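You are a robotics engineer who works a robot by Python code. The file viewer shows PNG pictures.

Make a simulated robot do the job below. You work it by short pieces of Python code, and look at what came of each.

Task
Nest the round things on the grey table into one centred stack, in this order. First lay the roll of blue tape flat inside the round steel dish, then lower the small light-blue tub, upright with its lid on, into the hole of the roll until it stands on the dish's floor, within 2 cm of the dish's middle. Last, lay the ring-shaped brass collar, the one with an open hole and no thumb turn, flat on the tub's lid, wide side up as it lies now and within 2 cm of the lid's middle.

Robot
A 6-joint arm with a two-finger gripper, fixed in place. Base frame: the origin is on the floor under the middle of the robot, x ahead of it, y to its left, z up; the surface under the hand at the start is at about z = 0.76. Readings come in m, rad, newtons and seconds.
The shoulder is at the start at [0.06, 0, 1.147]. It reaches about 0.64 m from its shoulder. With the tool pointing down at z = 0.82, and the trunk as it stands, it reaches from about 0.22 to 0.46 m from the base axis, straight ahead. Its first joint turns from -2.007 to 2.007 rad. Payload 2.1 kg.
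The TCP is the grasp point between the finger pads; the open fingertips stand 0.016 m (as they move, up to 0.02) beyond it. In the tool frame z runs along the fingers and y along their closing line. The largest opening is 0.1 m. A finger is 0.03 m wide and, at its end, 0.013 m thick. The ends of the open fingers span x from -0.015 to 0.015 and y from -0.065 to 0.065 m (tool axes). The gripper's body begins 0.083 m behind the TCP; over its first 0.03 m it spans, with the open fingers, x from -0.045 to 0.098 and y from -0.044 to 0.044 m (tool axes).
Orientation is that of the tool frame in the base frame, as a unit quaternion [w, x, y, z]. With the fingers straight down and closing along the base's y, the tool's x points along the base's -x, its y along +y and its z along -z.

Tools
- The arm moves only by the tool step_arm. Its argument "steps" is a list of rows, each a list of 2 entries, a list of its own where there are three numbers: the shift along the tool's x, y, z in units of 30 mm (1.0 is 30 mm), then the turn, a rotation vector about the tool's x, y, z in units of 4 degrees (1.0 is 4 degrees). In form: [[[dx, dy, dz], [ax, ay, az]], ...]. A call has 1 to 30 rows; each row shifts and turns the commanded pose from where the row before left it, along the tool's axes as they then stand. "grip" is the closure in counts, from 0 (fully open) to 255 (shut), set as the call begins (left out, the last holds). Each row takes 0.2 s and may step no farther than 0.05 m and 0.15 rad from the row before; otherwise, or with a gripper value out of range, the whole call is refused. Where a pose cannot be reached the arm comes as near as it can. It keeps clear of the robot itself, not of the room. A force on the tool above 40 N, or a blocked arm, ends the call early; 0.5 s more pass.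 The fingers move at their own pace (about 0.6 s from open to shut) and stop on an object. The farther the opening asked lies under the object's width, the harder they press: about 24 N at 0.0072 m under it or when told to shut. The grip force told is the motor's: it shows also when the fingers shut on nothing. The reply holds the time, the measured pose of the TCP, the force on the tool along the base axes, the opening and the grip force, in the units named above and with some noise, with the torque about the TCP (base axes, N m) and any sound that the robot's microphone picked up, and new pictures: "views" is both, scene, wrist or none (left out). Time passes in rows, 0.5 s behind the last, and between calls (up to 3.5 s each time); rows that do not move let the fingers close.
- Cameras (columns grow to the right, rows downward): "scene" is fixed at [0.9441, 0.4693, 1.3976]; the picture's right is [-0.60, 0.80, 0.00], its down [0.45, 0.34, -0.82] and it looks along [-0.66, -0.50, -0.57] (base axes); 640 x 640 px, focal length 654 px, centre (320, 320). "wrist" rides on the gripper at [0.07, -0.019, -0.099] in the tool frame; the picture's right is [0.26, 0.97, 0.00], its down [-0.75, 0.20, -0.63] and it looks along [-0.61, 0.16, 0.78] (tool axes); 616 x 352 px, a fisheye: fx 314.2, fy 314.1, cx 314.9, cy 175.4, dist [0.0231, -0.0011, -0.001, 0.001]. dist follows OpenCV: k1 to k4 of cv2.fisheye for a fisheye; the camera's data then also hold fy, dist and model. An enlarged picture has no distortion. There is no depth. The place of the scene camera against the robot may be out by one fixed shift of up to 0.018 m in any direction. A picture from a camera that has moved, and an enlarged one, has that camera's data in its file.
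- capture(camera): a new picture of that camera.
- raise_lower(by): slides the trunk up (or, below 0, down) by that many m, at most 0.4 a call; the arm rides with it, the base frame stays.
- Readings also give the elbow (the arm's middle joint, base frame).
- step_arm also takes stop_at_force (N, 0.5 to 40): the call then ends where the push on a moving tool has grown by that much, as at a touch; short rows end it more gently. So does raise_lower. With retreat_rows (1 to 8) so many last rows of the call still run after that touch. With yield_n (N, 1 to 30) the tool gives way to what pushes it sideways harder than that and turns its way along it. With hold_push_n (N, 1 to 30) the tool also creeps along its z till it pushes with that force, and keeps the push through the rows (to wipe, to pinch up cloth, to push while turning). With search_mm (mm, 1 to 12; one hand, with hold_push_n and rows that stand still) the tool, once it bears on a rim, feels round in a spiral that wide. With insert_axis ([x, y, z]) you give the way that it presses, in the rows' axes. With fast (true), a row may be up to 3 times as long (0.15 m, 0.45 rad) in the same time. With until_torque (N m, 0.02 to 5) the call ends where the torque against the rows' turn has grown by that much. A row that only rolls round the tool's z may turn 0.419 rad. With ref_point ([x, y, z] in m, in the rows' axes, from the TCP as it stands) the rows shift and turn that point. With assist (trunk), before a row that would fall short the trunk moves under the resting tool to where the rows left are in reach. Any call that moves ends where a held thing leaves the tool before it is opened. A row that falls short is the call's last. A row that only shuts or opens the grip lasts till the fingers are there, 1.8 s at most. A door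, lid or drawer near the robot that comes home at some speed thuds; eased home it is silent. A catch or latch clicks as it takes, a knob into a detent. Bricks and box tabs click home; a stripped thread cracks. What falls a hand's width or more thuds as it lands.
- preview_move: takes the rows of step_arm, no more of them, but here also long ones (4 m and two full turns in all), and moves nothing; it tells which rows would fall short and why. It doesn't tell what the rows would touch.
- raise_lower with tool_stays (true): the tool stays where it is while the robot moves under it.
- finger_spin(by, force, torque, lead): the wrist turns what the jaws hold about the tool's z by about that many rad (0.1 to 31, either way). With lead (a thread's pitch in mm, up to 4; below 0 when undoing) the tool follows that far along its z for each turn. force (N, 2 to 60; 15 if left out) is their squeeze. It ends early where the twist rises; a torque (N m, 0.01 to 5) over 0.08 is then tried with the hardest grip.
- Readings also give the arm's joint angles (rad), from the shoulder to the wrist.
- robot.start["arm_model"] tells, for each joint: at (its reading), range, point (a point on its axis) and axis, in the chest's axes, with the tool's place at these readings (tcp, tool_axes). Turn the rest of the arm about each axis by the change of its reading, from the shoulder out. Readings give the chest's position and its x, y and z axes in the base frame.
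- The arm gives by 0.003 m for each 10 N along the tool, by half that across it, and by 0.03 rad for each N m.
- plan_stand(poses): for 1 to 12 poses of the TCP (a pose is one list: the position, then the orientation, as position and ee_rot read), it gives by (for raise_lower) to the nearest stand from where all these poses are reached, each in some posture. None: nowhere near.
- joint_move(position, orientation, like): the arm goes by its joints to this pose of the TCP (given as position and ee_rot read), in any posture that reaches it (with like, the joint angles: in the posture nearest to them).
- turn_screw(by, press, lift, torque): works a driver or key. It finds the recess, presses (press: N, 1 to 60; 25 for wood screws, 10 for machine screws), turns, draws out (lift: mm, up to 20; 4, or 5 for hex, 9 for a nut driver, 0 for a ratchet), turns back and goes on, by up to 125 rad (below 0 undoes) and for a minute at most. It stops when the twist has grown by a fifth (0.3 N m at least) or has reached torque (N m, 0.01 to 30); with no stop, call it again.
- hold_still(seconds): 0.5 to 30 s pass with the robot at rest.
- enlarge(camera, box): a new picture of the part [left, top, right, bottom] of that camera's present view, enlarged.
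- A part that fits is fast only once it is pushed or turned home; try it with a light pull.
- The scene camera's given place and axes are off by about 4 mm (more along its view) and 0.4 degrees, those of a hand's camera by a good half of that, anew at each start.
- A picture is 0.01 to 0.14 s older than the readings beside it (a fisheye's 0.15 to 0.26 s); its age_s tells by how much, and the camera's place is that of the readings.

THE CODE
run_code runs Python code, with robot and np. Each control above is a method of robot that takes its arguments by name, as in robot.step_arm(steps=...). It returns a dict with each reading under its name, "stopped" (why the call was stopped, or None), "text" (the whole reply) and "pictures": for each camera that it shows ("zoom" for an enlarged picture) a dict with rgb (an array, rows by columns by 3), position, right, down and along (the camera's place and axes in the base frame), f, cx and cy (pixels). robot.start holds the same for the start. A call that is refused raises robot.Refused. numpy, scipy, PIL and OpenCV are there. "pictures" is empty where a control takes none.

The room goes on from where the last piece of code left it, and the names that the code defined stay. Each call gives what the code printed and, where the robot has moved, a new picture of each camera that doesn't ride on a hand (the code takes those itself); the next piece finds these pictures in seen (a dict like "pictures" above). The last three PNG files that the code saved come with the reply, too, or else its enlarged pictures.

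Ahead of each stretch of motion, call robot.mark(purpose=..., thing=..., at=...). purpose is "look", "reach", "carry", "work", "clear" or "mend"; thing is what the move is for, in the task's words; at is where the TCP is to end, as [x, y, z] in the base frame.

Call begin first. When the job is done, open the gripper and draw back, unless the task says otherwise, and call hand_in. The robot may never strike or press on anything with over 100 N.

Request:
begin()

```text
The code runs in /workdir/runs/start0.
time_s: 0.0
position: [0.2535, -0.1539, 1.0785]
ee_rot: [0.0, 0.0, 1.0, 0.0]
ft_force: [0.8, -0.7, -0.1]
moment: [0.03, -0.03, -0.01]
grip_width: 0.0998
gripper_force: 0.0
joint angles: [0.668, 0.105, 0.0, 1.922, 0.0, 1.114, -0.67]
elbow: [0.0998, -0.0325, 1.3619]
trunk travel left (down, up): [-0.782, 0.208]
chest position: [-0.0, 0.0004, 1.1469]
chest axes: [[1.0, 0.0004, 0.0], [-0.0004, 1.0, -0.0001], [0.0, 0.0001, 1.0]]
at 0 s; pictures: scene
```

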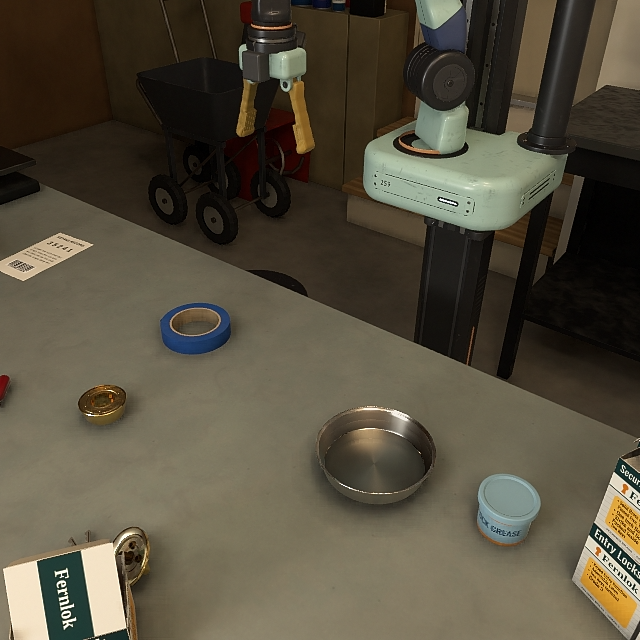

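```python
from PIL import Image
s=robot.start
print({k:v for k,v in s.items() if k not in('pictures','text')})
print(s['pictures'].keys())
for k,p in s['pictures'].items(): print(k,{a:b for a,b in p.items() if a!='rgb'})
w=robot.capture(camera='wrist'); p=w['pictures']['wrist']; print({a:b for a,b in p.items() if a!='rgb'})
W0=p
Image.fromarray(p['rgb']).resize((1232,704),Image.LANCZOS).save('w0.png')
z=robot.enlarge(camera='scene',box=[50,350,160,460]); Zc=z['pictures']['zoom'];Image.fromarray(Zc['rgb']).save('zc.png')
print({a:b for a,b in Zc.items() if a!='rgb'},Zc['rgb'].shape)
z=robot.enlarge(camera='scene',box=[60,490,190,620]); Zd=z['pictures']['zoom'];Image.fromarray(Zd['rgb']).save('zd.png')
```

```text
{'stopped': None, 'time_s': 0.0, 'position': [0.2535, -0.1539, 1.0785], 'ee_rot': [0.0, 0.0, 1.0, 0.0], 'ft_force': [0.8, -0.7, -0.1], 'moment': [0.03, -0.03, -0.01], 'grip_width': 0.0998, 'gripper_force': 0.0, 'joint angles': [0.668, 0.105, 0.0, 1.922, 0.0, 1.114, -0.67], 'elbow': [0.0998, -0.0325, 1.3619], 'trunk travel left (down, up)': [-0.782, 0.208], 'chest position': [-0.0, 0.0004, 1.1469], 'chest axes': [[1.0, 0.0004, 0.0], [-0.0004, 1.0, -0.0001], [0.0, 0.0001, 1.0]], 'arm_model': {'at': [0.66898, 0.10507, 0.0, 1.92231, 0.0, 1.11422, -0.66951], 'range': [[-1.95477, 1.95477], [-0.31416, 2.70526], [0.0, 0.0], [0.03491, 2.56563], [-2.86234, 2.86234], [-2.00713, 2.00713], [-3.00197, 3.00197]], 'point': [[0.06, -0.0001, -0.1], [0.06, -0.0001, 0.0], [0.0654, -0.0044, 0.0652], [0.1014, -0.0328, 0.2141], [0.1572, -0.0769, 0.2126], [0.2537, -0.1533, 0.1521], [0.2537, -0.1533, 0.0821]], 'axis': [[0.0, 0.0001, -1.0], [0.6202, 0.7844, 0.0001], [0.0, 0.0, 0.0], [0.6202, 0.7844, 0.0001], [0.7041, -0.5567, -0.4409], [0.6202, 0.7844, 0.0], [-0.0001, 0.0001, -1.0]], 'slides':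 [False, False, False, False, False, False, False], 'tcp': [0.2537, -0.1532, -0.0679], 'tool_axes': [[-1.0, -0.0005, 0.0001], [-0.0005, 1.0, 0.0001], [-0.0001, 0.0001, -1.0]]}}
dict_keys(['scene', 'wrist'])
scene {'position': array([0.9441, 0.4693, 1.3976]), 'right': array([-0.6039,  0.7971,  0.    ]), 'down': array([ 0.4521,  0.3425, -0.8236]), 'along': array([-0.6565, -0.4974, -0.5672]), 'f': 653.6, 'cx': 320.0, 'cy': 320.0, 'age_s': 0.041}
wrist {'position': array([ 0.1833, -0.172 ,  1.1774]), 'right': array([-0.2587,  0.966 , -0.001 ]), 'down': array([0.7496, 0.2013, 0.6305]), 'along': array([ 0.6092,  0.1623, -0.7762]), 'f': 314.2, 'cx': 314.9, 'cy': 175.4, 'fy': 314.1, 'dist': array([ 0.0231, -0.0011, -0.001 ,  0.001 ]), 'model': 'fisheye', 'age_s': 0.176}
{'position': array([ 0.1833, -0.172 ,  1.1774]), 'right': array([-0.2587,  0.966 , -0.001 ]), 'down': array([0.7496, 0.2013, 0.6305]), 'along': array([ 0.6092,  0.1623, -0.7762]), 'f': 314.2, 'cx': 314.9, 'cy': 175.4, 'fy': 314.1, 'dist': array([ 0.0231, -0.0011, -0.001 ,  0.001 ]), 'model': 'fisheye', 'age_s': 0.176}
{'position': array([0.9441, 0.4693, 1.3976]), 'right': array([-0.6039,  0.7971,  0.    ]), 'down': array([ 0.4521,  0.3425, -0.8236]), 'along': array([-0.6565, -0.4974, -0.5672]), 'f': 3802.9, 'cx': 1570.9, 'cy': -174.5, 'age_s': 0.041} (640, 640, 3)
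at 0 s; pictures: w0.png, zc.png, zd.png
```

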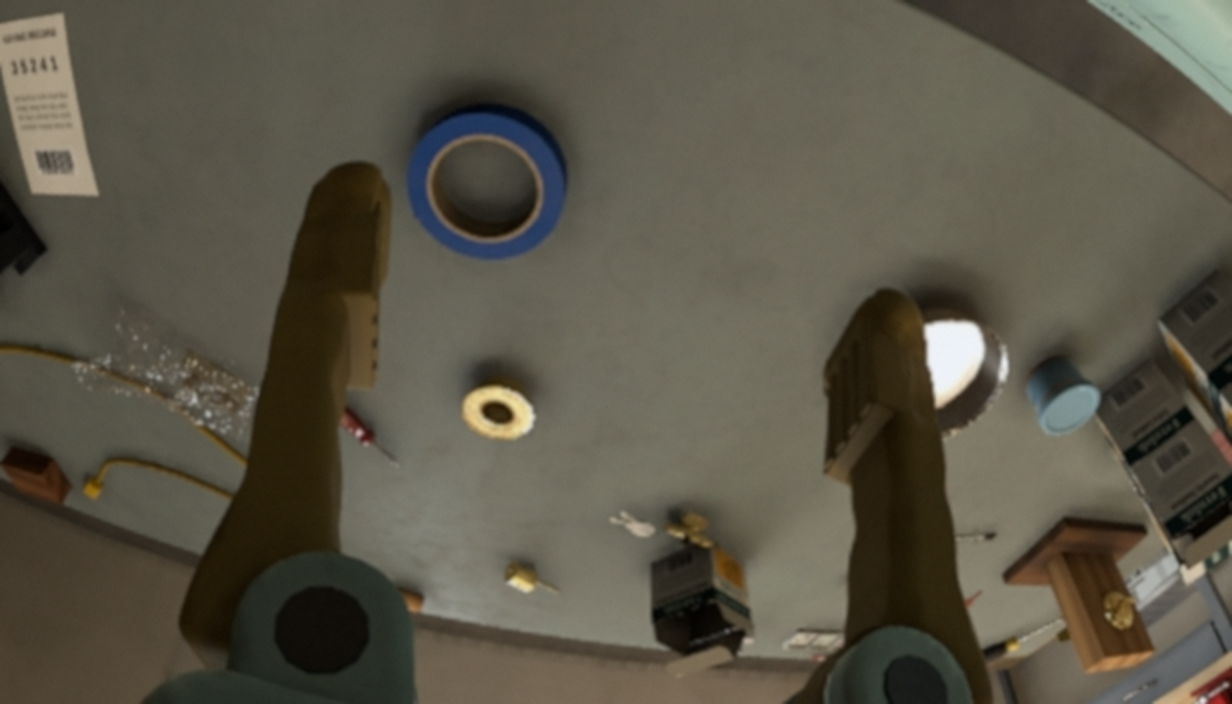

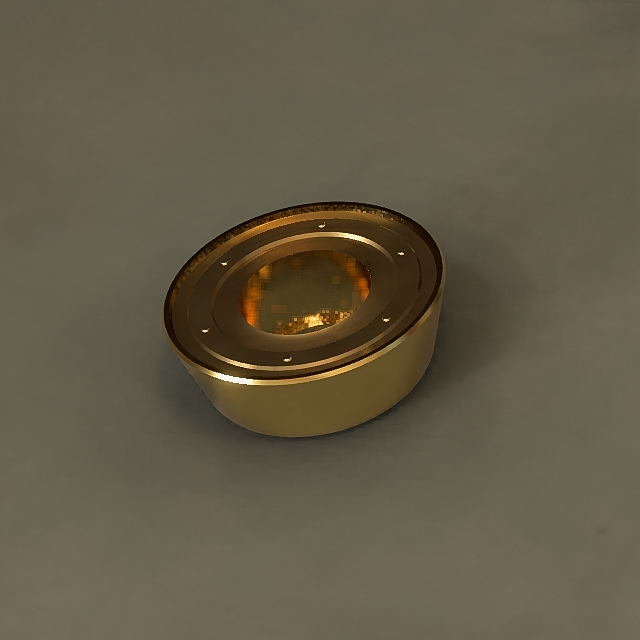

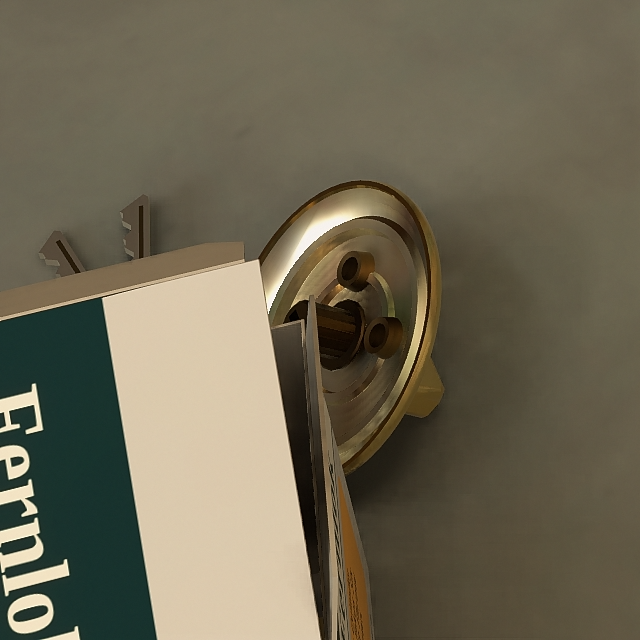

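```python
def zoom(cam,box,name):
    z=robot.enlarge(camera=cam,box=box); p=z['pictures']['zoom']; Image.fromarray(p['rgb']).save(name); return p
Zt=zoom('scene',[140,275,250,385],'zt.png')
Zdish=zoom('scene',[305,385,450,530],'zdish.png')
Ztub=zoom('scene',[452,455,562,565],'ztub.png')
```

```text
at 0 s; pictures: zt.png, zdish.png, ztub.png
```

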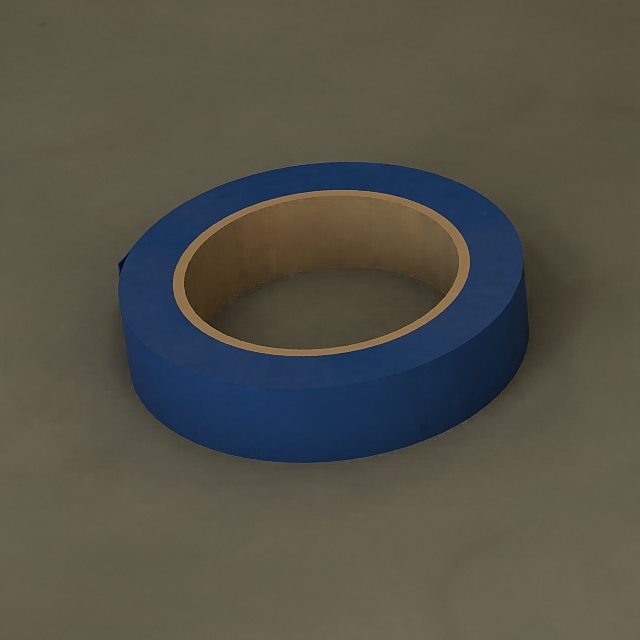

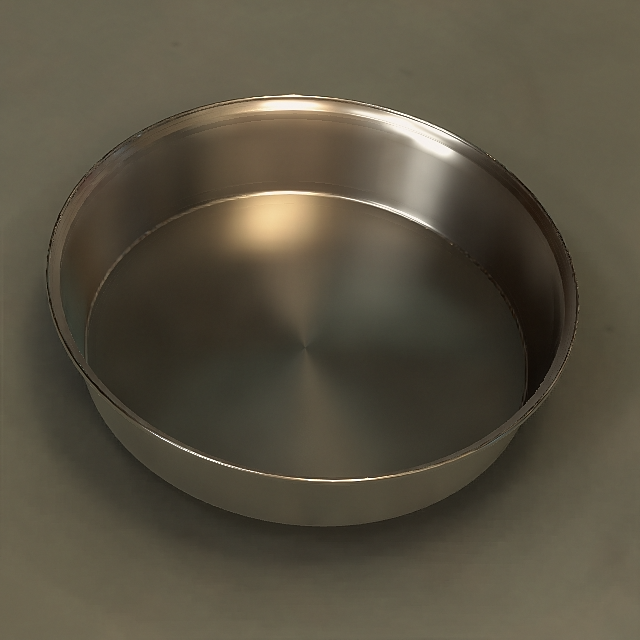

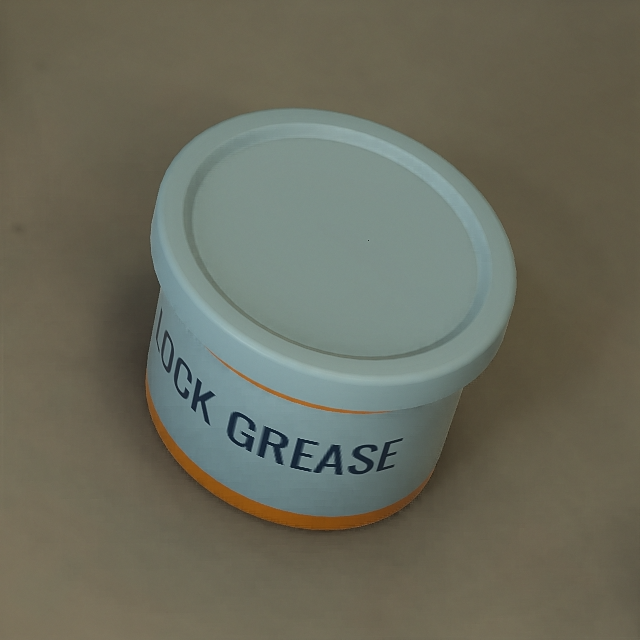

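```python
import cv2
from scipy.optimize import least_squares
from scipy.spatial.transform import Rotation as Rot
def axes(p): return np.array([p['right'],p['down'],p['along']],float)
def rays(p,uv):
    uv=np.atleast_2d(np.array(uv,float))
    if p.get('model')=='fisheye':
        K=np.array([[p['f'],0,p['cx']],[0,p['fy'],p['cy']],[0,0,1]])
        n=cv2.fisheye.undistortPoints(uv.reshape(-1,1,2),K,np.array(p['dist'],float)).reshape(-1,2)
    else:
        n=(uv-[p['cx'],p['cy']])/p['f']
    d=np.c_[n,np.ones(len(n))]@axes(p)
    return d/np.linalg.norm(d,axis=1)[:,None]
def onz(p,uv,z,off=np.zeros(3)):
    d=rays(p,uv); o=np.array(p['position'])+off
    return o+d*((z-o[2])/d[:,2])[:,None]
def proj(p,P,off=np.zeros(3)):
    P=np.atleast_2d(P); c=(P-np.array(p['position'])-off)@axes(p).T
    if p.get('model')=='fisheye':
        r=np.hypot(c[:,0],c[:,1]); th=np.arctan2(r,c[:,2]); k=p['dist']
        td=th*(1+k[0]*th**2+k[1]*th**4+k[2]*th**6+k[3]*th**8)
        return np.c_[p['f']*td*c[:,0]/r+p['cx'],p['fy']*td*c[:,1]/r+p['cy']]
    return c[:,:2]/c[:,2:]*p['f']+[p['cx'],p['cy']]
def circ(P):
    A=np.c_[2*P[:,0],2*P[:,1],np.ones(len(P))]; b=(P[:,:2]**2).sum(1)
    x=np.linalg.lstsq(A,b,rcond=None)[0]; r=np.sqrt(x[2]+x[0]**2+x[1]**2)
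    return np.round([x[0],x[1],r,np.std(np.hypot(P[:,0]-x[0],P[:,1]-x[1])-r)],4)
tape_in=[(185,285),(230,217),(330,196),(420,215),(458,262),(420,321),(310,349),(220,331)]
tape_out=[(119,290),(180,204),(340,162),(460,184),(523,260),(460,346),(300,389),(170,362)]
tape_bot=[(135,395),(200,445),(300,462),(400,449),(480,410),(527,350)]
for z in (.76,.77):
  print('tape',circ(onz(Zt,tape_in,z+.024)),circ(onz(Zt,tape_out,z+.024)),circ(onz(Zt,tape_bot,z)))
dish_rim=[(47,270),(100,160),(200,106),(295,95),(400,112),(500,163),(578,300),(540,400),(440,464),(330,482),(200,458),(90,378)]
dish_fl=[(86,340),(110,268),(180,213),(280,192),(380,207),(470,258),(524,345)]
print('dish',circ(onz(Zdish,dish_rim,.795)),circ(onz(Zdish,dish_fl,.762)),onz(Zdish,[(305,346)],.762))
lid_in=[(191,212),(230,150),(300,138),(400,166),(478,270),(450,335),(370,357),(260,322)]
tub_bot=[(150,415),(190,478),(260,519),(330,530),(390,516),(425,485)]
print('tub',circ(onz(Ztub,lid_in,.81)),circ(onz(Ztub,tub_bot,.76)))
col_top=[(164,320),(200,247),(330,202),(410,220),(446,270),(400,343),(260,385),(190,364)]
col_bot=[(215,410),(250,431),(300,437),(360,423),(410,390)]
print('collar',circ(onz(Zc,col_top,.78)),circ(onz(Zc,col_bot,.76)))
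WZt=zoom('wrist',[190,37,298,145],'wzt.png')
WZc=zoom('wrist',[215,170,285,240],'wzc.png')
WZd=zoom('wrist',[440,120,560,240],'wzd.png')
print({a:b for a,b in WZt.items() if a!='rgb'},WZt['rgb'].shape)
```

```text
tape [ 0.3616 -0.2305  0.0386  0.0012] [ 0.3616 -0.2302  0.0566  0.0005] [ 3.623e-01 -2.293e-01  5.710e-02  3.000e-04]
tape [ 0.3711 -0.2191  0.038   0.0011] [ 0.3711 -0.2188  0.0557  0.0005] [ 3.714e-01 -2.184e-01  5.620e-02  3.000e-04]
dish [4.305e-01 1.682e-01 7.590e-02 4.000e-04] [4.283e-01 1.661e-01 6.460e-02 4.000e-04] [[0.42796763 0.16650338 0.762     ]]
tub [0.4168 0.34   0.0273 0.0005] [4.171e-01 3.397e-01 2.900e-02 1.000e-04]
collar [ 5.741e-01 -1.974e-01  3.330e-02  5.000e-04] [ 5.760e-01 -1.948e-01  2.700e-02  1.000e-04]
{'position': array([ 0.1833, -0.172 ,  1.1774]), 'right': array([-0.2587,  0.966 , -0.001 ]), 'down': array([0.7496, 0.2013, 0.6305]), 'along': array([ 0.6092,  0.1623, -0.7762]), 'f': 1544.0, 'cx': 694.8, 'cy': 765.5, 'age_s': 0.176} (616, 616, 3)
at 0 s; pictures: wzt.png, wzc.png, wzd.png
```

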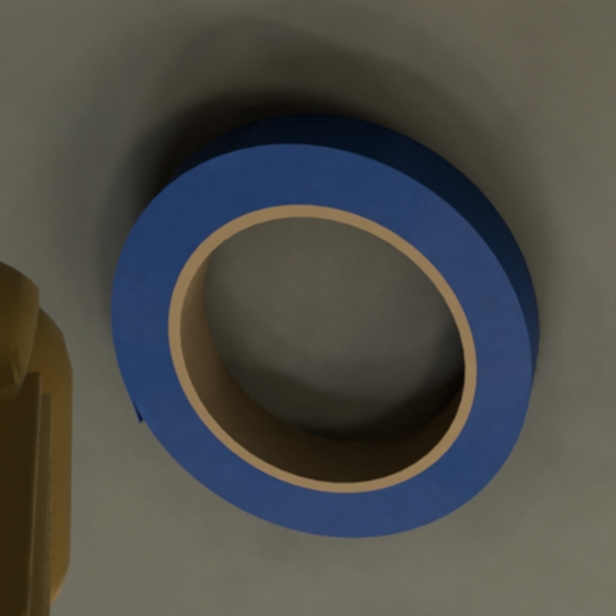

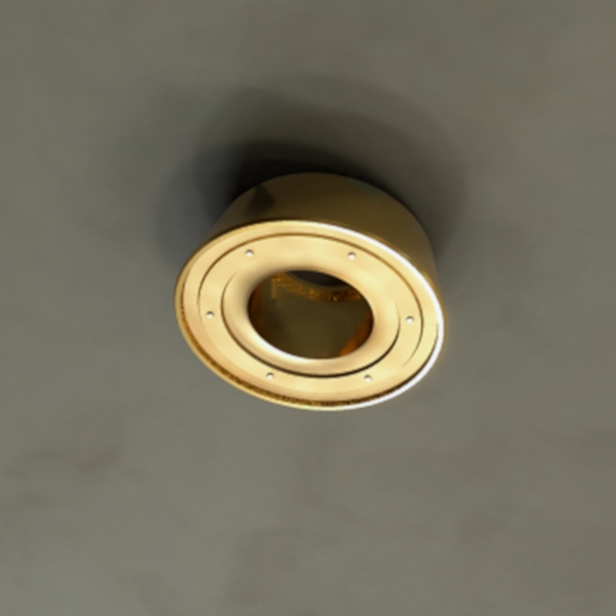

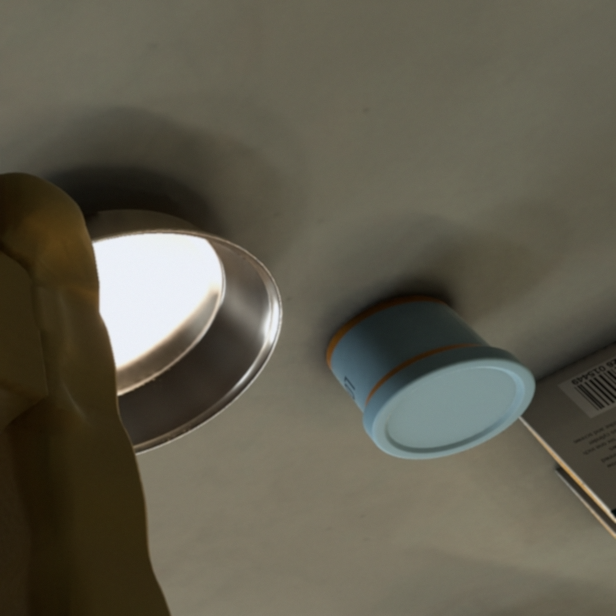

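```python
np.set_printoptions(suppress=True,precision=4)
w_tape_in=[(181,320),(210,250),(300,217),(390,245),(445,305),(465,370),(440,440),(350,483),(280,468),(215,415)]
w_tape_out=[(111,310),(150,203),(220,155),(290,144),(400,172),(490,255),(532,370),(490,480),(430,523),(355,538),(260,518),(180,463)]
w_col=[(174,300),(200,248),(285,220),(370,238),(430,285),(447,330),(415,384),(335,410),(250,392),(195,350)]
w_dish=[(100,238),(160,230),(230,244),(275,285),(282,320),(255,375),(200,422),(140,451)]
w_lid_in=[(386,428),(405,395),(445,372),(490,366),(517,385),(500,417),(460,441),(415,449)]
def fitpair(pa,ua,pb,ub,off=np.zeros(3)):
    best=[]
    for z in np.arange(.74,.84,.0005):
        a=circ(onz(pa,ua,z,off)); b=circ(onz(pb,ub,z)); best.append((np.linalg.norm(a[:2]-b[:2]),z,a,b))
    return min(best,key=lambda t:t[0])
print(fitpair(Zt,tape_in,WZt,w_tape_in))
print(fitpair(Zt,tape_out,WZt,w_tape_out))
print(fitpair(Zc,col_top,WZc,w_col))
print(fitpair(Zdish,dish_rim,WZd,w_dish))
print(fitpair(Ztub,lid_in,WZd,w_lid_in))
Zg=zoom('scene',[220,60,330,170],'zg.png')
P0=np.array(s['position'])
im=Zg['rgb'].copy()
for sy in(-1,1):
  for y in (.05,.063):
    for x in(-.015,0,.015):
      u=proj(Zg,P0+[x,sy*y,-.016])[0]; cv2.circle(im,tuple(int(round(t)) for t in u),2,(255,0,0),-1)
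Image.fromarray(im).save('zg.png')
```

```text
(np.float64(0.005044799302251753), np.float64(0.7949999999999939), array([ 0.372 , -0.218 ,  0.0379,  0.0011]), array([ 0.3752, -0.2219,  0.0367,  0.0004]))
(np.float64(0.005360037313302979), np.float64(0.7949999999999939), array([ 0.3721, -0.2177,  0.0556,  0.0005]), array([ 0.3753, -0.222 ,  0.0544,  0.0003]))
(np.float64(0.002126029162546889), np.float64(0.7934999999999941), array([ 0.5822, -0.1828,  0.0325,  0.0005]), array([ 0.5838, -0.1842,  0.0313,  0.0004]))
(np.float64(0.008156592425762126), np.float64(0.8074999999999926), array([0.4411, 0.1745, 0.0743, 0.0004]), array([0.4464, 0.1683, 0.0731, 0.0006]))
(np.float64(0.00848115558164096), np.float64(0.8159999999999916), array([0.4222, 0.3413, 0.027 , 0.0005]), array([0.4274, 0.3346, 0.0276, 0.0003]))
at 0 s; pictures: zg.png
```

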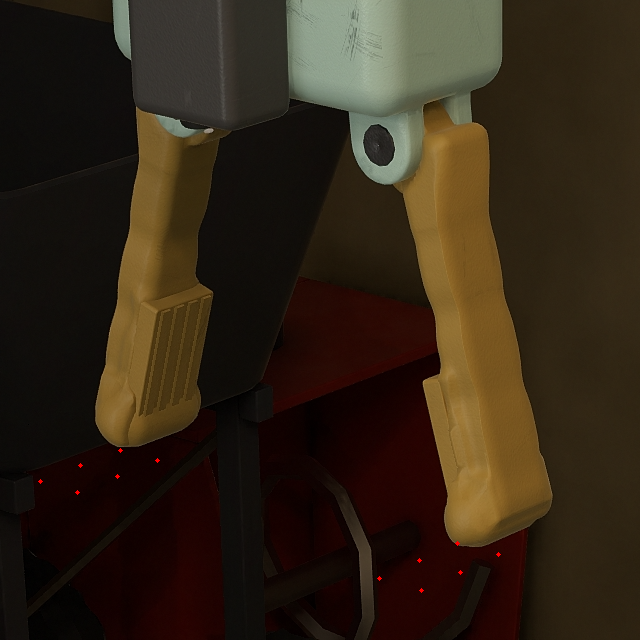

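```python
def adj(p,t,r):
    q=dict(p); R=Rot.from_rotvec(r).as_matrix()
    q['position']=np.array(p['position'])+t
    for k in('right','down','along'): q[k]=R@np.array(p[k])
    return q
def cres(p,uv,c):  # approx pixel residual of points to horizontal circle c=(x,y,z,r)
    uv=np.array(uv,float); P=onz(p,uv,c[2]); a=np.arctan2(P[:,1]-c[1],P[:,0]-c[0])
    f=lambda a: proj(p,np.c_[c[0]+c[3]*np.cos(a),c[1]+c[3]*np.sin(a),np.full(len(a),c[2])])
    q=f(a); t=f(a+1e-3)-q; t/=np.linalg.norm(t,axis=1)[:,None]
    d=uv-q; return d[:,0]*t[:,1]-d[:,1]*t[:,0]
tape_inbot=[(232,298),(280,276),(340,268),(400,275),(440,292)]
w_tape_bot=[(240,125),(310,113),(400,135),(480,195),(530,275)]
w_col_bot=[(250,187),(310,172),(370,186),(410,215)]
w_tub_bot=[(327,352),(345,323),(380,302),(415,294),(440,298)]
def unpack(x):
    return dict(ts=x[0:3],rs=x[3:6],tw=x[6:9],rw=x[9:12],zt=x[12],tape=x[13:18],col=x[18:23],dish=x[23:28],tub=x[28:33])
def res(x):
    u=unpack(x); S=lambda p:adj(p,u['ts'],u['rs']); W=lambda p:adj(p,u['tw'],u['rw']); zt=u['zt']; r=[]
    a=u['tape']
    r+=[cres(S(Zt),tape_in,[a[0],a[1],zt+a[2],a[3]]),cres(S(Zt),tape_out,[a[0],a[1],zt+a[2],a[4]]),cres(S(Zt),tape_bot,[a[0],a[1],zt,a[4]]),cres(S(Zt),tape_inbot,[a[0],a[1],zt,a[3]]),
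        cres(W(WZt),w_tape_in,[a[0],a[1],zt+a[2],a[3]]),cres(W(WZt),w_tape_out,[a[0],a[1],zt+a[2],a[4]]),cres(W(WZt),w_tape_bot,[a[0],a[1],zt,a[4]])]
    a=u['col']
    r+=[cres(S(Zc),col_top,[a[0],a[1],zt+a[2],a[3]]),cres(S(Zc),col_bot,[a[0],a[1],zt,a[4]]),cres(W(WZc),w_col,[a[0],a[1],zt+a[2],a[3]]),cres(W(WZc),w_col_bot,[a[0],a[1],zt,a[4]])]
    a=u['dish']
    r+=[cres(S(Zdish),dish_rim,[a[0],a[1],zt+a[2],a[3]]),cres(S(Zdish),dish_fl,[a[0],a[1],zt+.003,a[4]]),cres(W(WZd),w_dish,[a[0],a[1],zt+a[2],a[3]])]
    a=u['tub']
    r+=[cres(S(Ztub),lid_in,[a[0],a[1],zt+a[2],a[3]]),cres(S(Ztub),tub_bot,[a[0],a[1],zt,a[4]]),cres(W(WZd),w_lid_in,[a[0],a[1],zt+a[2],a[3]]),cres(W(WZd),w_tub_bot,[a[0],a[1],zt,a[4]])]
    r=[np.concatenate(r)/2]
    r+=[(proj(S(Zg),[P0+[0,-.056,-.015],P0+[0,.056,-.015]])-[(148,432),(497,527)]).ravel()/6]
    r+=[u['ts']/.011,u['rs']/.005,u['tw']/.002,u['rw']/.003,[(zt-.76)/.01]]
    return np.concatenate(r)
x0=np.r_[np.zeros(12),.76,.37,-.22,.024,.038,.056,.58,-.19,.02,.033,.027,.44,.16,.035,.075,.064,.42,.33,.05,.027,.029]
so=least_squares(res,x0,loss='soft_l1',x_scale=.001); U=unpack(so.x)
sd=unpack(np.sqrt(np.diag(np.linalg.inv(so.jac.T@so.jac))))
for k in U: print(k,U[k],sd[k])
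print(np.round(so.fun,1))
```

```text
ts [ 0.0137 -0.0083 -0.0087] [0.01   0.0081 0.0047]
rs [0.0076 0.0095 0.0028] [0.0025 0.0033 0.0032]
tw [-0.0002  0.0008 -0.0017] [0.0018 0.0018 0.0019]
rw [-0.0066 -0.0013 -0.0003] [0.0026 0.0028 0.0027]
zt 0.7602629262754833 0.003964589628447088
tape [ 0.3803 -0.225   0.0244  0.0377  0.0558] [0.0028 0.0021 0.0005 0.0005 0.0007]
col [ 0.5927 -0.1866  0.0239  0.0322  0.0252] [0.0051 0.0021 0.0007 0.0004 0.0006]
dish [0.4492 0.1689 0.0403 0.0744 0.0681] [0.0037 0.0045 0.0008 0.0009 0.0013]
tub [0.429  0.3355 0.0491 0.0272 0.0291] [0.0037 0.0064 0.0009 0.0004 0.0006]
[ 0.4 -2.8 -0.3  0.9 -0.1 -1.5  0.1  0.4  0.8 -0.6 -0.1  0.3 -0.   0.1
 -0.   0.3 -0.9 -0.4 -0.1 -0.7 -0.3 -0.6 -0.2 -0.2  0.7  1.   0.3 -0.
 -1.4 -0.3  0.1  0.7 -0.5 -0.1 -0.4  0.3  1.5  0.2  0.  -0.3  0.1  0.1
  1.6 -0.4  0.3 -0.  -0.1  0.2  0.7 -0.6 -0.4  0.5  1.3 -0.2  0.9 -1.3
 -0.6  0.3 -1.1 -0.8 -0.7 -0.  -2.3  0.1  0.7  1.1  0.7  0.1  0.3  0.7
  1.   0.3 -1.4 -0.2 -0.2  0.7  1.2 -1.5 -0.5  0.4  0.5 -0.1 -0.1 -0.6
 -0.1  0.1 -0.1 -0.1  0.  -0.1 -0.8 -1.4  0.4  7.9  1.  -2.9 -3.8 -3.3
 -1.   4.2  0.8  1.   1.7  0.6 -0.8  0.2  0.7  0.2  0.1 -1.5  0.8  1.
  0.2 -1.   0.3  1.2  0.4 -0.7 -0.3  0.1  0.1  0.4 -0.2  0.1 -0.3 -0.3
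 -0.3  0.1 -0.3 -0.9  0.5  0.1 -0.1 -0.5 -0.6  0.9  0.2 -0.6  0.4  1.2
 -0.8 -0.8  1.5  1.9  0.6 -0.1  0.4 -0.8 -2.2 -0.4 -0.1  0. ]
at 0 s; pictures: none, as the robot has not moved
```

```python
dish_outbot=[(100,415),(140,462),(200,500),(270,522),(330,526),(400,515),(460,489),(505,450)]
lid_skirt=[(156,283),(200,338),(270,384),(340,406),(400,408),(460,389),(500,345)]
def res2(x):
    r=res(x[:33]); u=unpack(x); S=lambda p:adj(p,u['ts'],u['rs']); a=u['dish']
    n0=len(tape_in+tape_out+tape_bot+tape_inbot+w_tape_in+w_tape_out+w_tape_bot+col_top+col_bot+w_col+w_col_bot+dish_rim)
    r[n0:n0+7]=cres(S(Zdish),dish_fl,[a[0],a[1],u['zt']+x[33],a[4]])/2
    return np.r_[r,(proj(S(Zdish),[a[0],a[1],u['zt']+x[34]])[0]-(305,346))/2,cres(S(Zdish),dish_outbot,[a[0],a[1],u['zt']+x[35],x[36]])/2,cres(S(Ztub),lid_skirt,[*u['tub'][:2],u['zt']+x[37],x[38]])/3]
so=least_squares(res2,np.r_[so.x[:33],.008,.008,.006,.065,.042,.033],loss='soft_l1',x_scale=.001); U=unpack(so.x)
for k in U: print(k,U[k])
print(so.x[33:]); print(np.round(so.fun,1))
a=zoom('wrist',[90,60,270,240],'f1.png'); b=zoom('wrist',[360,130,540,310],'f2.png')
```

```text
ts [ 0.0154 -0.0079 -0.0089]
rs [0.0089 0.0116 0.0029]
tw [-0.0003  0.0009 -0.0016]
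rw [-0.0056 -0.0006 -0.0003]
zt 0.7595803643262623
tape [ 0.3801 -0.2246  0.0245  0.0377  0.0559]
col [ 0.5929 -0.1861  0.0238  0.0322  0.0253]
dish [0.4495 0.1699 0.0411 0.0745 0.0631]
tub [0.4288 0.3366 0.0498 0.0273 0.0288]
[0.0122 0.0121 0.012  0.0649 0.0441 0.0345]
[ 0.4 -2.7 -0.3  0.9 -0.  -1.4  0.1  0.3  0.7 -0.5 -0.2  0.1 -0.   0.1
 -0.1  0.1 -0.9 -0.4 -0.  -0.6 -0.2 -0.5 -0.2 -0.3  0.5  0.7  0.1  0.1
 -1.3 -0.2  0.2  0.7 -0.5 -0.1 -0.4  0.4  1.6  0.2  0.1 -0.3  0.1  0.1
  1.6 -0.5  0.2 -0.1 -0.1  0.2  0.7 -0.6 -0.4  0.6  1.3 -0.2  1.2 -1.
 -0.5  0.3 -1.2 -0.8 -0.8 -0.  -1.9  0.1  0.6  0.9  0.5  0.   0.2  0.7
  1.1  0.4 -1.3 -0.2 -0.2  0.6  1.1 -1.4 -0.5  0.4  0.6  0.2  0.1 -0.7
 -0.3 -0.2 -0.4 -0.2  0.2  0.1 -0.6 -1.3  0.6  0.3 -0.2 -0.4  0.1  0.2
  0.3 -0.3  0.1  0.4  1.1  0.4 -0.8  0.5  1.1  0.7 -0.  -1.6  0.8  1.
  0.3 -0.9  0.2  1.1  0.3 -0.4  0.1  0.4 -0.  -0.3 -0.3  0.1 -0.3 -0.2
 -0.2  0.1 -0.4 -0.9  0.6  0.4  0.2 -0.2 -0.7  1.   0.1 -0.5  0.4  1.4
 -0.7 -0.8  1.8  2.3  0.6 -0.2  0.5 -0.8 -1.9 -0.2 -0.1 -0.  -0.2 -0.
  0.1  0.  -0.1 -0.4 -0.   0.4  0.3 -0.3 -1.1  0.2  0.5  0.1 -0.2 -0.3
  0.5]
at 0 s; pictures: f1.png, f2.png
```

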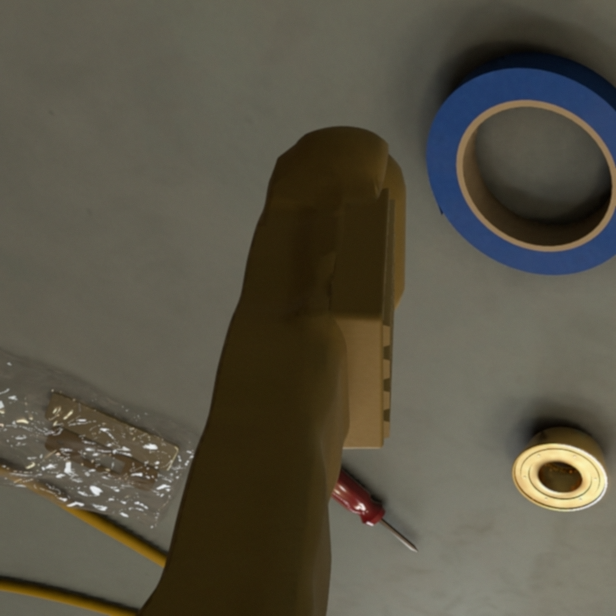

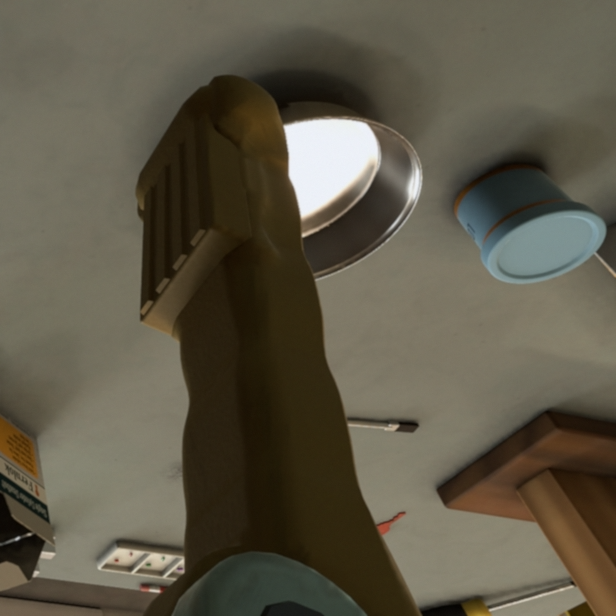

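```python
M=s['arm_model']; q_at=np.array(M['at']); PT=np.array(M['point']); AX=np.array(M['axis']); RNG=np.array(M['range'])
def fk(q,zc):
    p=np.array(M['tcp']); R=np.array(M['tool_axes']).T
    for i in range(6,-1,-1):
        if i==2: continue
        Q=Rot.from_rotvec(AX[i]/np.linalg.norm(AX[i])*(q[i]-q_at[i])).as_matrix()
        p=PT[i]+Q@(p-PT[i]); R=Q@R
    return p+[0,0,zc],R
IDX=[0,1,3,4,5,6]
def ik(p,R,zc,q0):
    def f(v):
        q=np.zeros(7); q[IDX]=v; a,B=fk(q,zc); return np.r_[a-p,.2*Rot.from_matrix(B@R.T).as_rotvec()]
    v0=np.clip(np.array(q0)[IDX],RNG[IDX,0]+1e-3,RNG[IDX,1]-1e-3)
    o=least_squares(f,v0,bounds=(RNG[IDX,0],RNG[IDX,1])); q=np.zeros(7); q[IDX]=o.x; return q,np.linalg.norm(o.fun)
R0=np.diag([-1.,1,-1])
def ori(az,tilt,roll=0):
    return (Rot.from_euler('z',az,degrees=True)*Rot.from_euler('y',-tilt,degrees=True)*Rot.from_euler('z',roll,degrees=True)).as_matrix()@R0
S=lambda p:adj(p,U['ts'],U['rs']); W=lambda p:adj(p,U['tw'],U['rw'])
SC=s['pictures']['scene']
print('table edge',onz(S(SC),[(40,183),(310,297),(630,433)],.76))
print('box corners',onz(S(SC),[(573,580),(625,637)],.76), onz(W(W0),[(548,208),(590,283)],.76))
print('fernlok',onz(W(W0),[(330,280),(350,270),(370,280)],.76))
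zc=.98
for name,p in(('col',[.593,-.186,.787]),('tub',[.429,.337,.80])):
    az0=np.degrees(np.arctan2(p[1],p[0]-.06))
    for t in((42,45,48,52,56) if name=='col' else (22,26,30,35)):
        for daz,roll,q7 in((0,0,0),(15,180,2.9),(15,180,-2.9),(-15,180,2.9),(-15,180,-2.9)):
            q,e=ik(np.array(p),ori(az0+daz,t,roll),zc,[-np.radians(az0),1,0,1,0,1,q7])
            if e<.003: print(name,t,daz,roll,q,round(e,4))
Zb=zoom('scene',[440,420,640,620],'zb.png')
Wb=zoom('wrist',[490,110,616,300],'wb.png')
```

```text
table edge [[ 0.1762 -0.9777  0.76  ]
 [ 0.1749 -0.1481  0.76  ]
 [ 0.1757  0.4108  0.76  ]]
box corners [[0.4488 0.4282 0.76  ]
 [0.4802 0.4923 0.76  ]] [[0.4615 0.4543 0.76  ]
 [0.7463 1.0762 0.76  ]]
fernlok [[0.8186 0.0344 0.76  ]
 [0.7644 0.067  0.76  ]
 [0.796  0.1315 0.76  ]]
col 42 0 0 [ 0.3356  1.3423  0.      0.6227 -0.0002  0.4434  0.0002] 0.0
col 42 15 180 [0.4251 1.5043 0.     0.284  0.3721 0.6843 2.5825] 0.0005
col 42 -15 180 [ 0.2455  1.5044  0.      0.2842 -0.3731  0.6841 -2.581 ] 0.0006
col 45 0 0 [ 0.3356  1.2805  0.      0.7949 -0.0003  0.2807  0.0003] 0.0
col 45 15 180 [0.4322 1.3551 0.     0.6356 0.5833 0.4668 2.3502] 0.0
col 45 -15 180 [ 0.2384  1.356   0.      0.6343 -0.5838  0.4677 -2.3493] 0.0
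col 48 0 0 [ 0.3356  1.2464  0.      0.913  -0.0006  0.1444  0.0007] 0.0
col 48 15 180 [0.4391 1.3068 0.     0.782  0.8402 0.3641 2.0848] 0.0
col 48 15 180 [ 0.4392  1.3066  0.      0.7831 -2.2993 -0.3639 -1.0591] 0.0
col 48 -15 180 [ 0.2319  1.3075  0.      0.7806  2.3021 -0.3652  1.0563] 0.0
col 48 -15 180 [ 0.2316  1.3073  0.      0.7813 -0.841   0.3647 -2.0835] 0.0
col 52 0 0 [ 0.3356  1.2234  0.      1.0288  0.0055 -0.0183 -0.0055] 0.0
col 52 15 180 [0.448  1.2761 0.     0.9117 1.3072 0.3027 1.6092] 0.0
col 52 15 180 [ 0.4479  1.276   0.      0.9129 -1.8313 -0.3027 -1.5355] 0.0
col 52 -15 180 [ 0.223   1.2768  0.      0.9105  1.8363 -0.3035  1.5306] 0.0
col 52 -15 180 [ 0.2228  1.2766  0.      0.9115 -1.308   0.3032 -1.6079] 0.0
col 56 0 0 [ 0.3356  1.218   0.      1.1135  0.0007 -0.1675 -0.0006] 0.0
col 56 15 180 [0.4565 1.267  0.     1.002  1.7809 0.3218 1.1283] 0.0
col 56 15 180 [ 0.4563  1.2669  0.      1.0029 -1.358  -0.3221 -2.0159] 0.0
col 56 -15 180 [ 0.2145  1.2676  0.      1.0006  1.3634 -0.3223  2.0107] 0.0
col 56 -15 180 [ 0.2144  1.2674  0.      1.0019 -1.7811  0.3223 -1.1278] 0.0
tub 22 0 0 [-0.7402  1.2112  0.      0.6295 -0.      0.9169  0.    ] 0.0
tub 22 15 180 [-0.6899  1.2638  0.      0.5206  0.1376  0.9944  2.7756] 0.0
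tub 22 -15 180 [-0.7913  1.2649  0.      0.5184 -0.1379  0.9956 -2.7748] 0.0
tub 26 0 0 [-0.7402  1.0899  0.      0.9108 -0.      0.6872  0.0001] 0.0
tub 26 15 180 [-0.6793  1.1215  0.      0.8455  0.2049  0.7519  2.6991] 0.0
tub 26 -15 180 [-0.8019  1.122   0.      0.8446 -0.2053  0.7525 -2.698 ] 0.0
tub 30 0 0 [-0.7402  1.0183  0.      1.096  -0.0001  0.5037  0.0001] 0.0
tub 30 15 180 [-0.6684  1.0468  0.      1.0368  0.3034  0.5798  2.5939] 0.0
tub 30 -15 180 [-0.8128  1.0472  0.      1.0363 -0.304   0.5802 -2.5926] 0.0
tub 35 0 0 [-0.7402  0.9605  0.      1.2732 -0.0002  0.2971  0.0002] 0.0
tub 35 15 180 [-0.6544  0.9881  0.      1.2147  0.5184  0.4051  2.3702] 0.0
tub 35 -15 180 [-0.8268  0.9884  0.      1.2145 -0.5195  0.4054 -2.3685] 0.0
at 0 s; pictures: zb.png, wb.png
```

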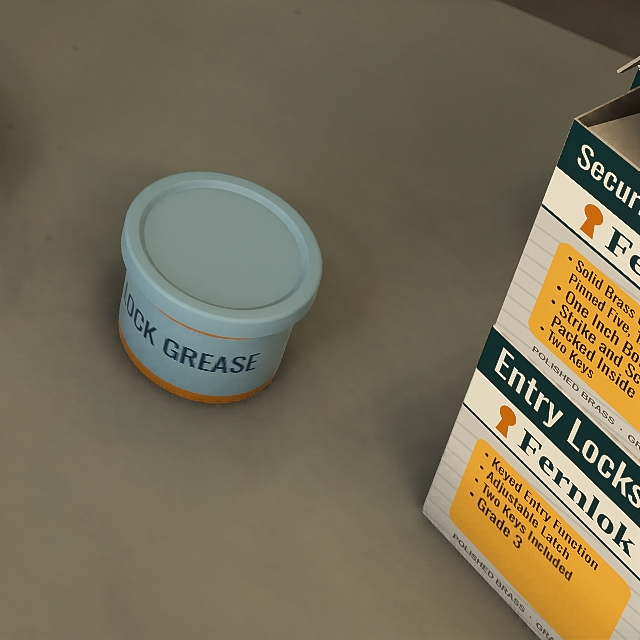

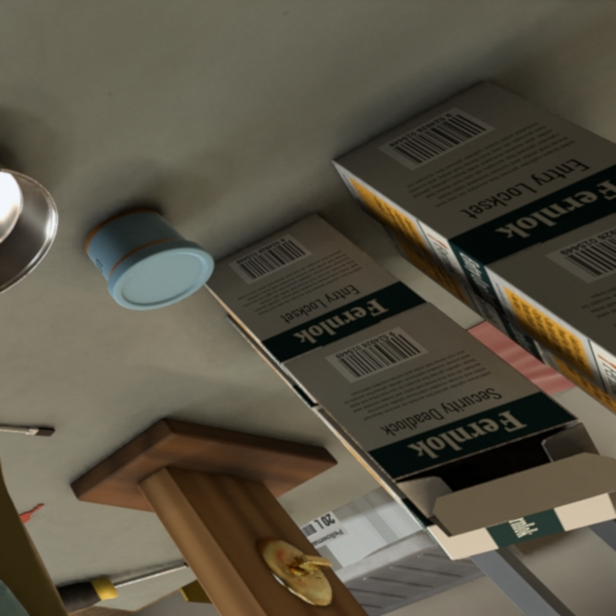

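```python
B=onz(W(Wb),[(197,272),(316,212),(333,161),(486,81)],.76); print(B)
for b,uv in((B[0],(450,558)),(B[1],(582,422)),(B[2],(616,392))):
    zs=np.arange(.76,1.2,.002); d=[np.linalg.norm(proj(W(Wb),[b[0],b[1],z])[0]-uv) for z in zs]; print(zs[np.argmin(d)],min(d))
print('stand',onz(W(Wb),[(72,487),(165,420),(322,445)],.76))
Zarm=zoom('scene',[200,0,380,180],'zarm.png')
Zarm=zoom('scene',[340,0,600,260],'zarm2.png')
```

```text
[[0.4475 0.4284 0.76  ]
 [0.3674 0.466  0.76  ]
 [0.3245 0.4333 0.76  ]
 [0.244  0.4724 0.76  ]]
0.9900000000000002 16.3596719418647
0.9500000000000002 3.2677653204921144
0.9500000000000002 29.353962077251094
stand [[0.7846 0.5723 0.76  ]
 [0.6387 0.5719 0.76  ]
 [0.6324 0.7757 0.76  ]]
at 0 s; pictures: zarm.png, zarm2.png
```

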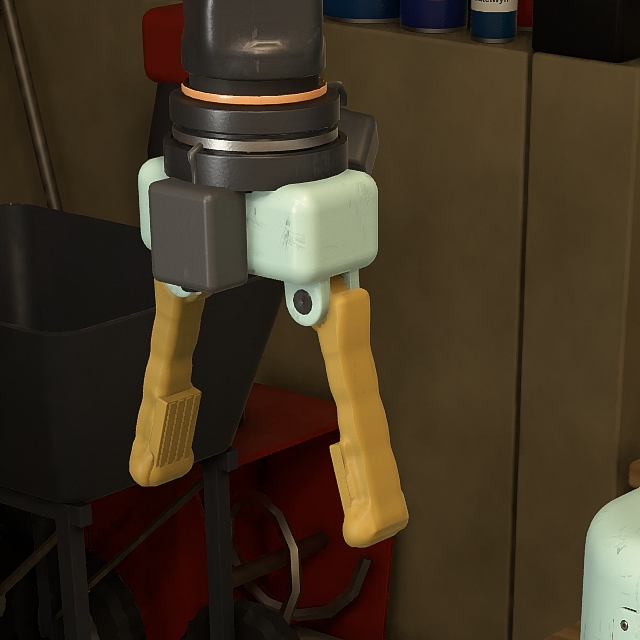

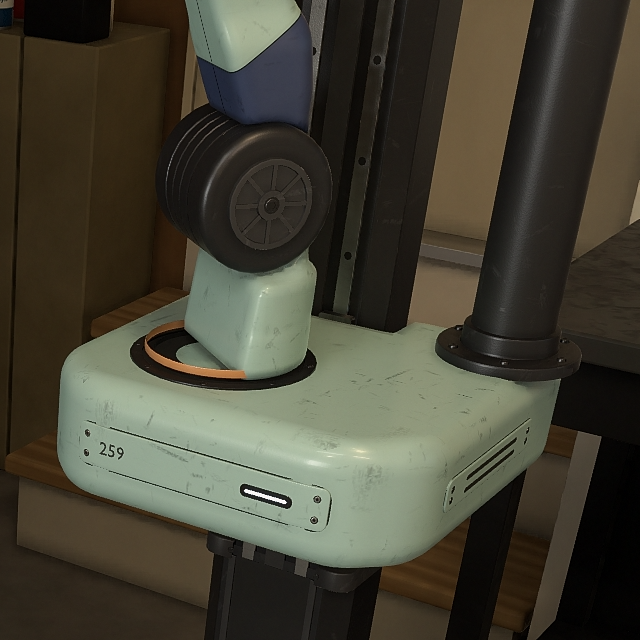

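```python
def azs(p): return np.degrees(np.arctan2(p[1],p[0]-.06))
def quat(R): x=Rot.from_matrix(R).as_quat(); return [x[3],x[0],x[1],x[2]]
def RofQ(q): return Rot.from_quat([q[1],q[2],q[3],q[0]]).as_matrix()
D=np.array([.4495,.170])
wp=[('tape',[.380,-.178,.79],ori(0,0)),('tapeup',[.380,-.178,.87],ori(0,0)),('dishup',[.410,.184,.86],ori(70,0)),('dish',[.410,.184,.80],ori(70,0)),
('tub',[.429,.337,.80],ori(42.4,24)),('tubup',[.429,.337,.87],ori(42.4,24)),('tubd',[*D,.87],ori(23.6,24)),('tubd',[*D,.812],ori(23.6,24)),
('col',[.593,-.186,.787],ori(-19.2,43)),('colup',[.58,-.18,.86],ori(-19.2,43)),('cold',[*D,.88],ori(23.6,43)),('cold',[*D,.85],ori(23.6,43))]
for zc in(.95,.97,.99):
    print(zc)
    for n,p,R in wp:
        q,e=ik(np.array(p),R,zc,[-np.radians(azs(p)),1,0,1,0,1,0]); print(' ',n,q,round(e,4))
print(robot.plan_stand(poses=[list(map(float,p))+list(map(float,quat(R))) for n,p,R in wp])['text'])
```

```text
0.95
  tape [ 0.5075  0.7864  0.      1.2985 -0.      1.0565 -0.5075] 0.0
  tapeup [ 0.5075  0.6919  0.      1.0709 -0.      1.3786 -0.5075] 0.0
  dishup [-0.4842  0.9295  0.      0.6742 -0.      1.5378 -0.7376] 0.0
  dish [-0.4842  0.9437  0.      0.9418 -0.      1.256  -0.7376] 0.0
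  tub [-0.7402  1.0925  0.      0.7389 -0.0001  0.8914  0.0002] 0.0
  tubup [-0.7402  1.1483  0.      0.2841 -0.0001  1.2819  0.0001] 0.0023
  tubd [-0.4116  0.5405  0.      1.4304  0.0002  0.7518 -0.0004] 0.0
  tubd [-0.4116  0.6412  0.      1.5573  0.0002  0.5242 -0.0005] 0.0
  col [ 0.3359  1.2312  0.      0.7179  0.0012  0.442  -0.0017] 0.0
  colup [ 0.3324  0.9787  0.      0.8684 -0.0035  0.544   0.005 ] 0.0
  cold [-0.4115  0.3367  0.      1.9251  0.0018  0.1292 -0.0021] 0.0
  cold [-0.4114  0.4148  0.      1.9758  0.4589  0.0005 -0.4592] 0.0
0.97
  tape [ 0.5075  0.8277  0.      1.3245 -0.      0.9893 -0.5075] 0.0
  tapeup [ 0.5075  0.7029  0.      1.1496 -0.      1.2889 -0.5075] 0.0
  dishup [-0.4842  0.9171  0.      0.7967 -0.      1.4278 -0.7376] 0.0
  dish [-0.4842  0.9728  0.      0.9843 -0.      1.1844 -0.7376] 0.0
  tub [-0.7402  1.1216  0.      0.7787 -0.0001  0.8223  0.0002] 0.0
  tubup [-0.7402  1.1041  0.      0.4695 -0.0001  1.1492  0.0001] 0.0
  tubd [-0.4116  0.569   0.      1.4839  0.0002  0.6698 -0.0004] 0.0
  tubd [-0.4116  0.6879  0.      1.5818  0.0002  0.453  -0.0005] 0.0
  col [ 0.3359  1.2856  0.      0.7048  0.0014  0.4005 -0.0018] 0.0
  colup [ 0.3324  1.0048  0.      0.9158 -0.004   0.4704  0.0055] 0.0
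  cold [-0.4115  0.3871  0.      1.9613  0.0055  0.0427 -0.0057] 0.0
  cold [-0.4115  0.4747  0.      1.9989 -0.0028 -0.0825  0.0025] 0.0
0.99
  tape [ 0.5075  0.8747  0.      1.3399 -0.      0.9269 -0.5075] 0.0
  tapeup [ 0.5075  0.7232  0.      1.2122 -0.      1.206  -0.5075] 0.0
  dishup [-0.4842  0.9242  0.      0.8812 -0.      1.3362 -0.7376] 0.0
  dish [-0.4842  1.0099  0.      1.0115 -0.      1.1202 -0.7376] 0.0
  tub [-0.7402  1.161   0.      0.798  -0.0001  0.7637  0.0002] 0.0
  tubup [-0.7402  1.0758  0.      0.6252 -0.0001  1.0218  0.0002] 0.0
  tubd [-0.4116  0.6042  0.      1.527   0.0002  0.5915 -0.0004] 0.0
  tubd [-0.4116  0.7397  0.      1.597   0.0003  0.3859 -0.0005] 0.0
  col [ 0.3359  1.3511  0.      0.6684  0.0015  0.3716 -0.002 ] 0.0
  colup [ 0.3324  1.0398  0.      0.946  -0.0046  0.4052  0.0062] 0.0
  cold [-0.4115  0.444   0.      1.9886 -0.0056 -0.0415  0.0053] 0.0
  cold [-0.4115  0.5402  0.      2.0128 -0.0014 -0.1619  0.0011] 0.0
by: None
at 0 s; pictures: scene
```

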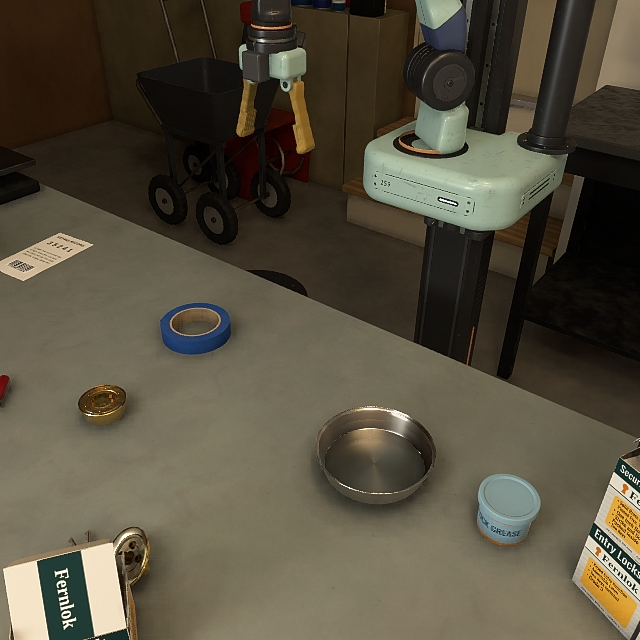

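```python
def ps(*prs): return robot.plan_stand(poses=[list(map(float,p))+list(map(float,quat(R))) for p,R in prs])['text']
for n,p,R in wp: print(n,ps((p,R)))
for t in (40,42,44,46,48,52,56,60): print('col',t,ps(([.593,-.186,.787],ori(-19.2,t))),ps(([.593,-.186,.787],ori(-19.2-10,t,180))))
for t in (22,26,30,34,38): print('tub',t,ps(([.429,.337,.80],ori(42.4,t))),ps(([.429,.337,.86],ori(42.4,t))))
```

```text
tape by: -0.1
tapeup by: 0.0
dishup by: -0.1
dish by: -0.1
tub by: None
tubup by: None
tubd by: -0.1
tubd by: -0.1
col by: None
colup by: -0.1
cold by: 0.0
cold by: 0.0
col 40 by: None by: None
col 42 by: None by: None
col 44 by: None by: None
col 46 by: None by: None
col 48 by: -0.2 by: None
col 52 by: -0.2 by: -0.2
col 56 by: -0.2 by: -0.2
col 60 by: -0.2 by: -0.2
tub 22 by: None by: None
tub 26 by: None by: None
tub 30 by: -0.1 by: -0.1
tub 34 by: -0.2 by: -0.1
tub 38 by: -0.2 by: -0.1
at 0 s; pictures: scene
```

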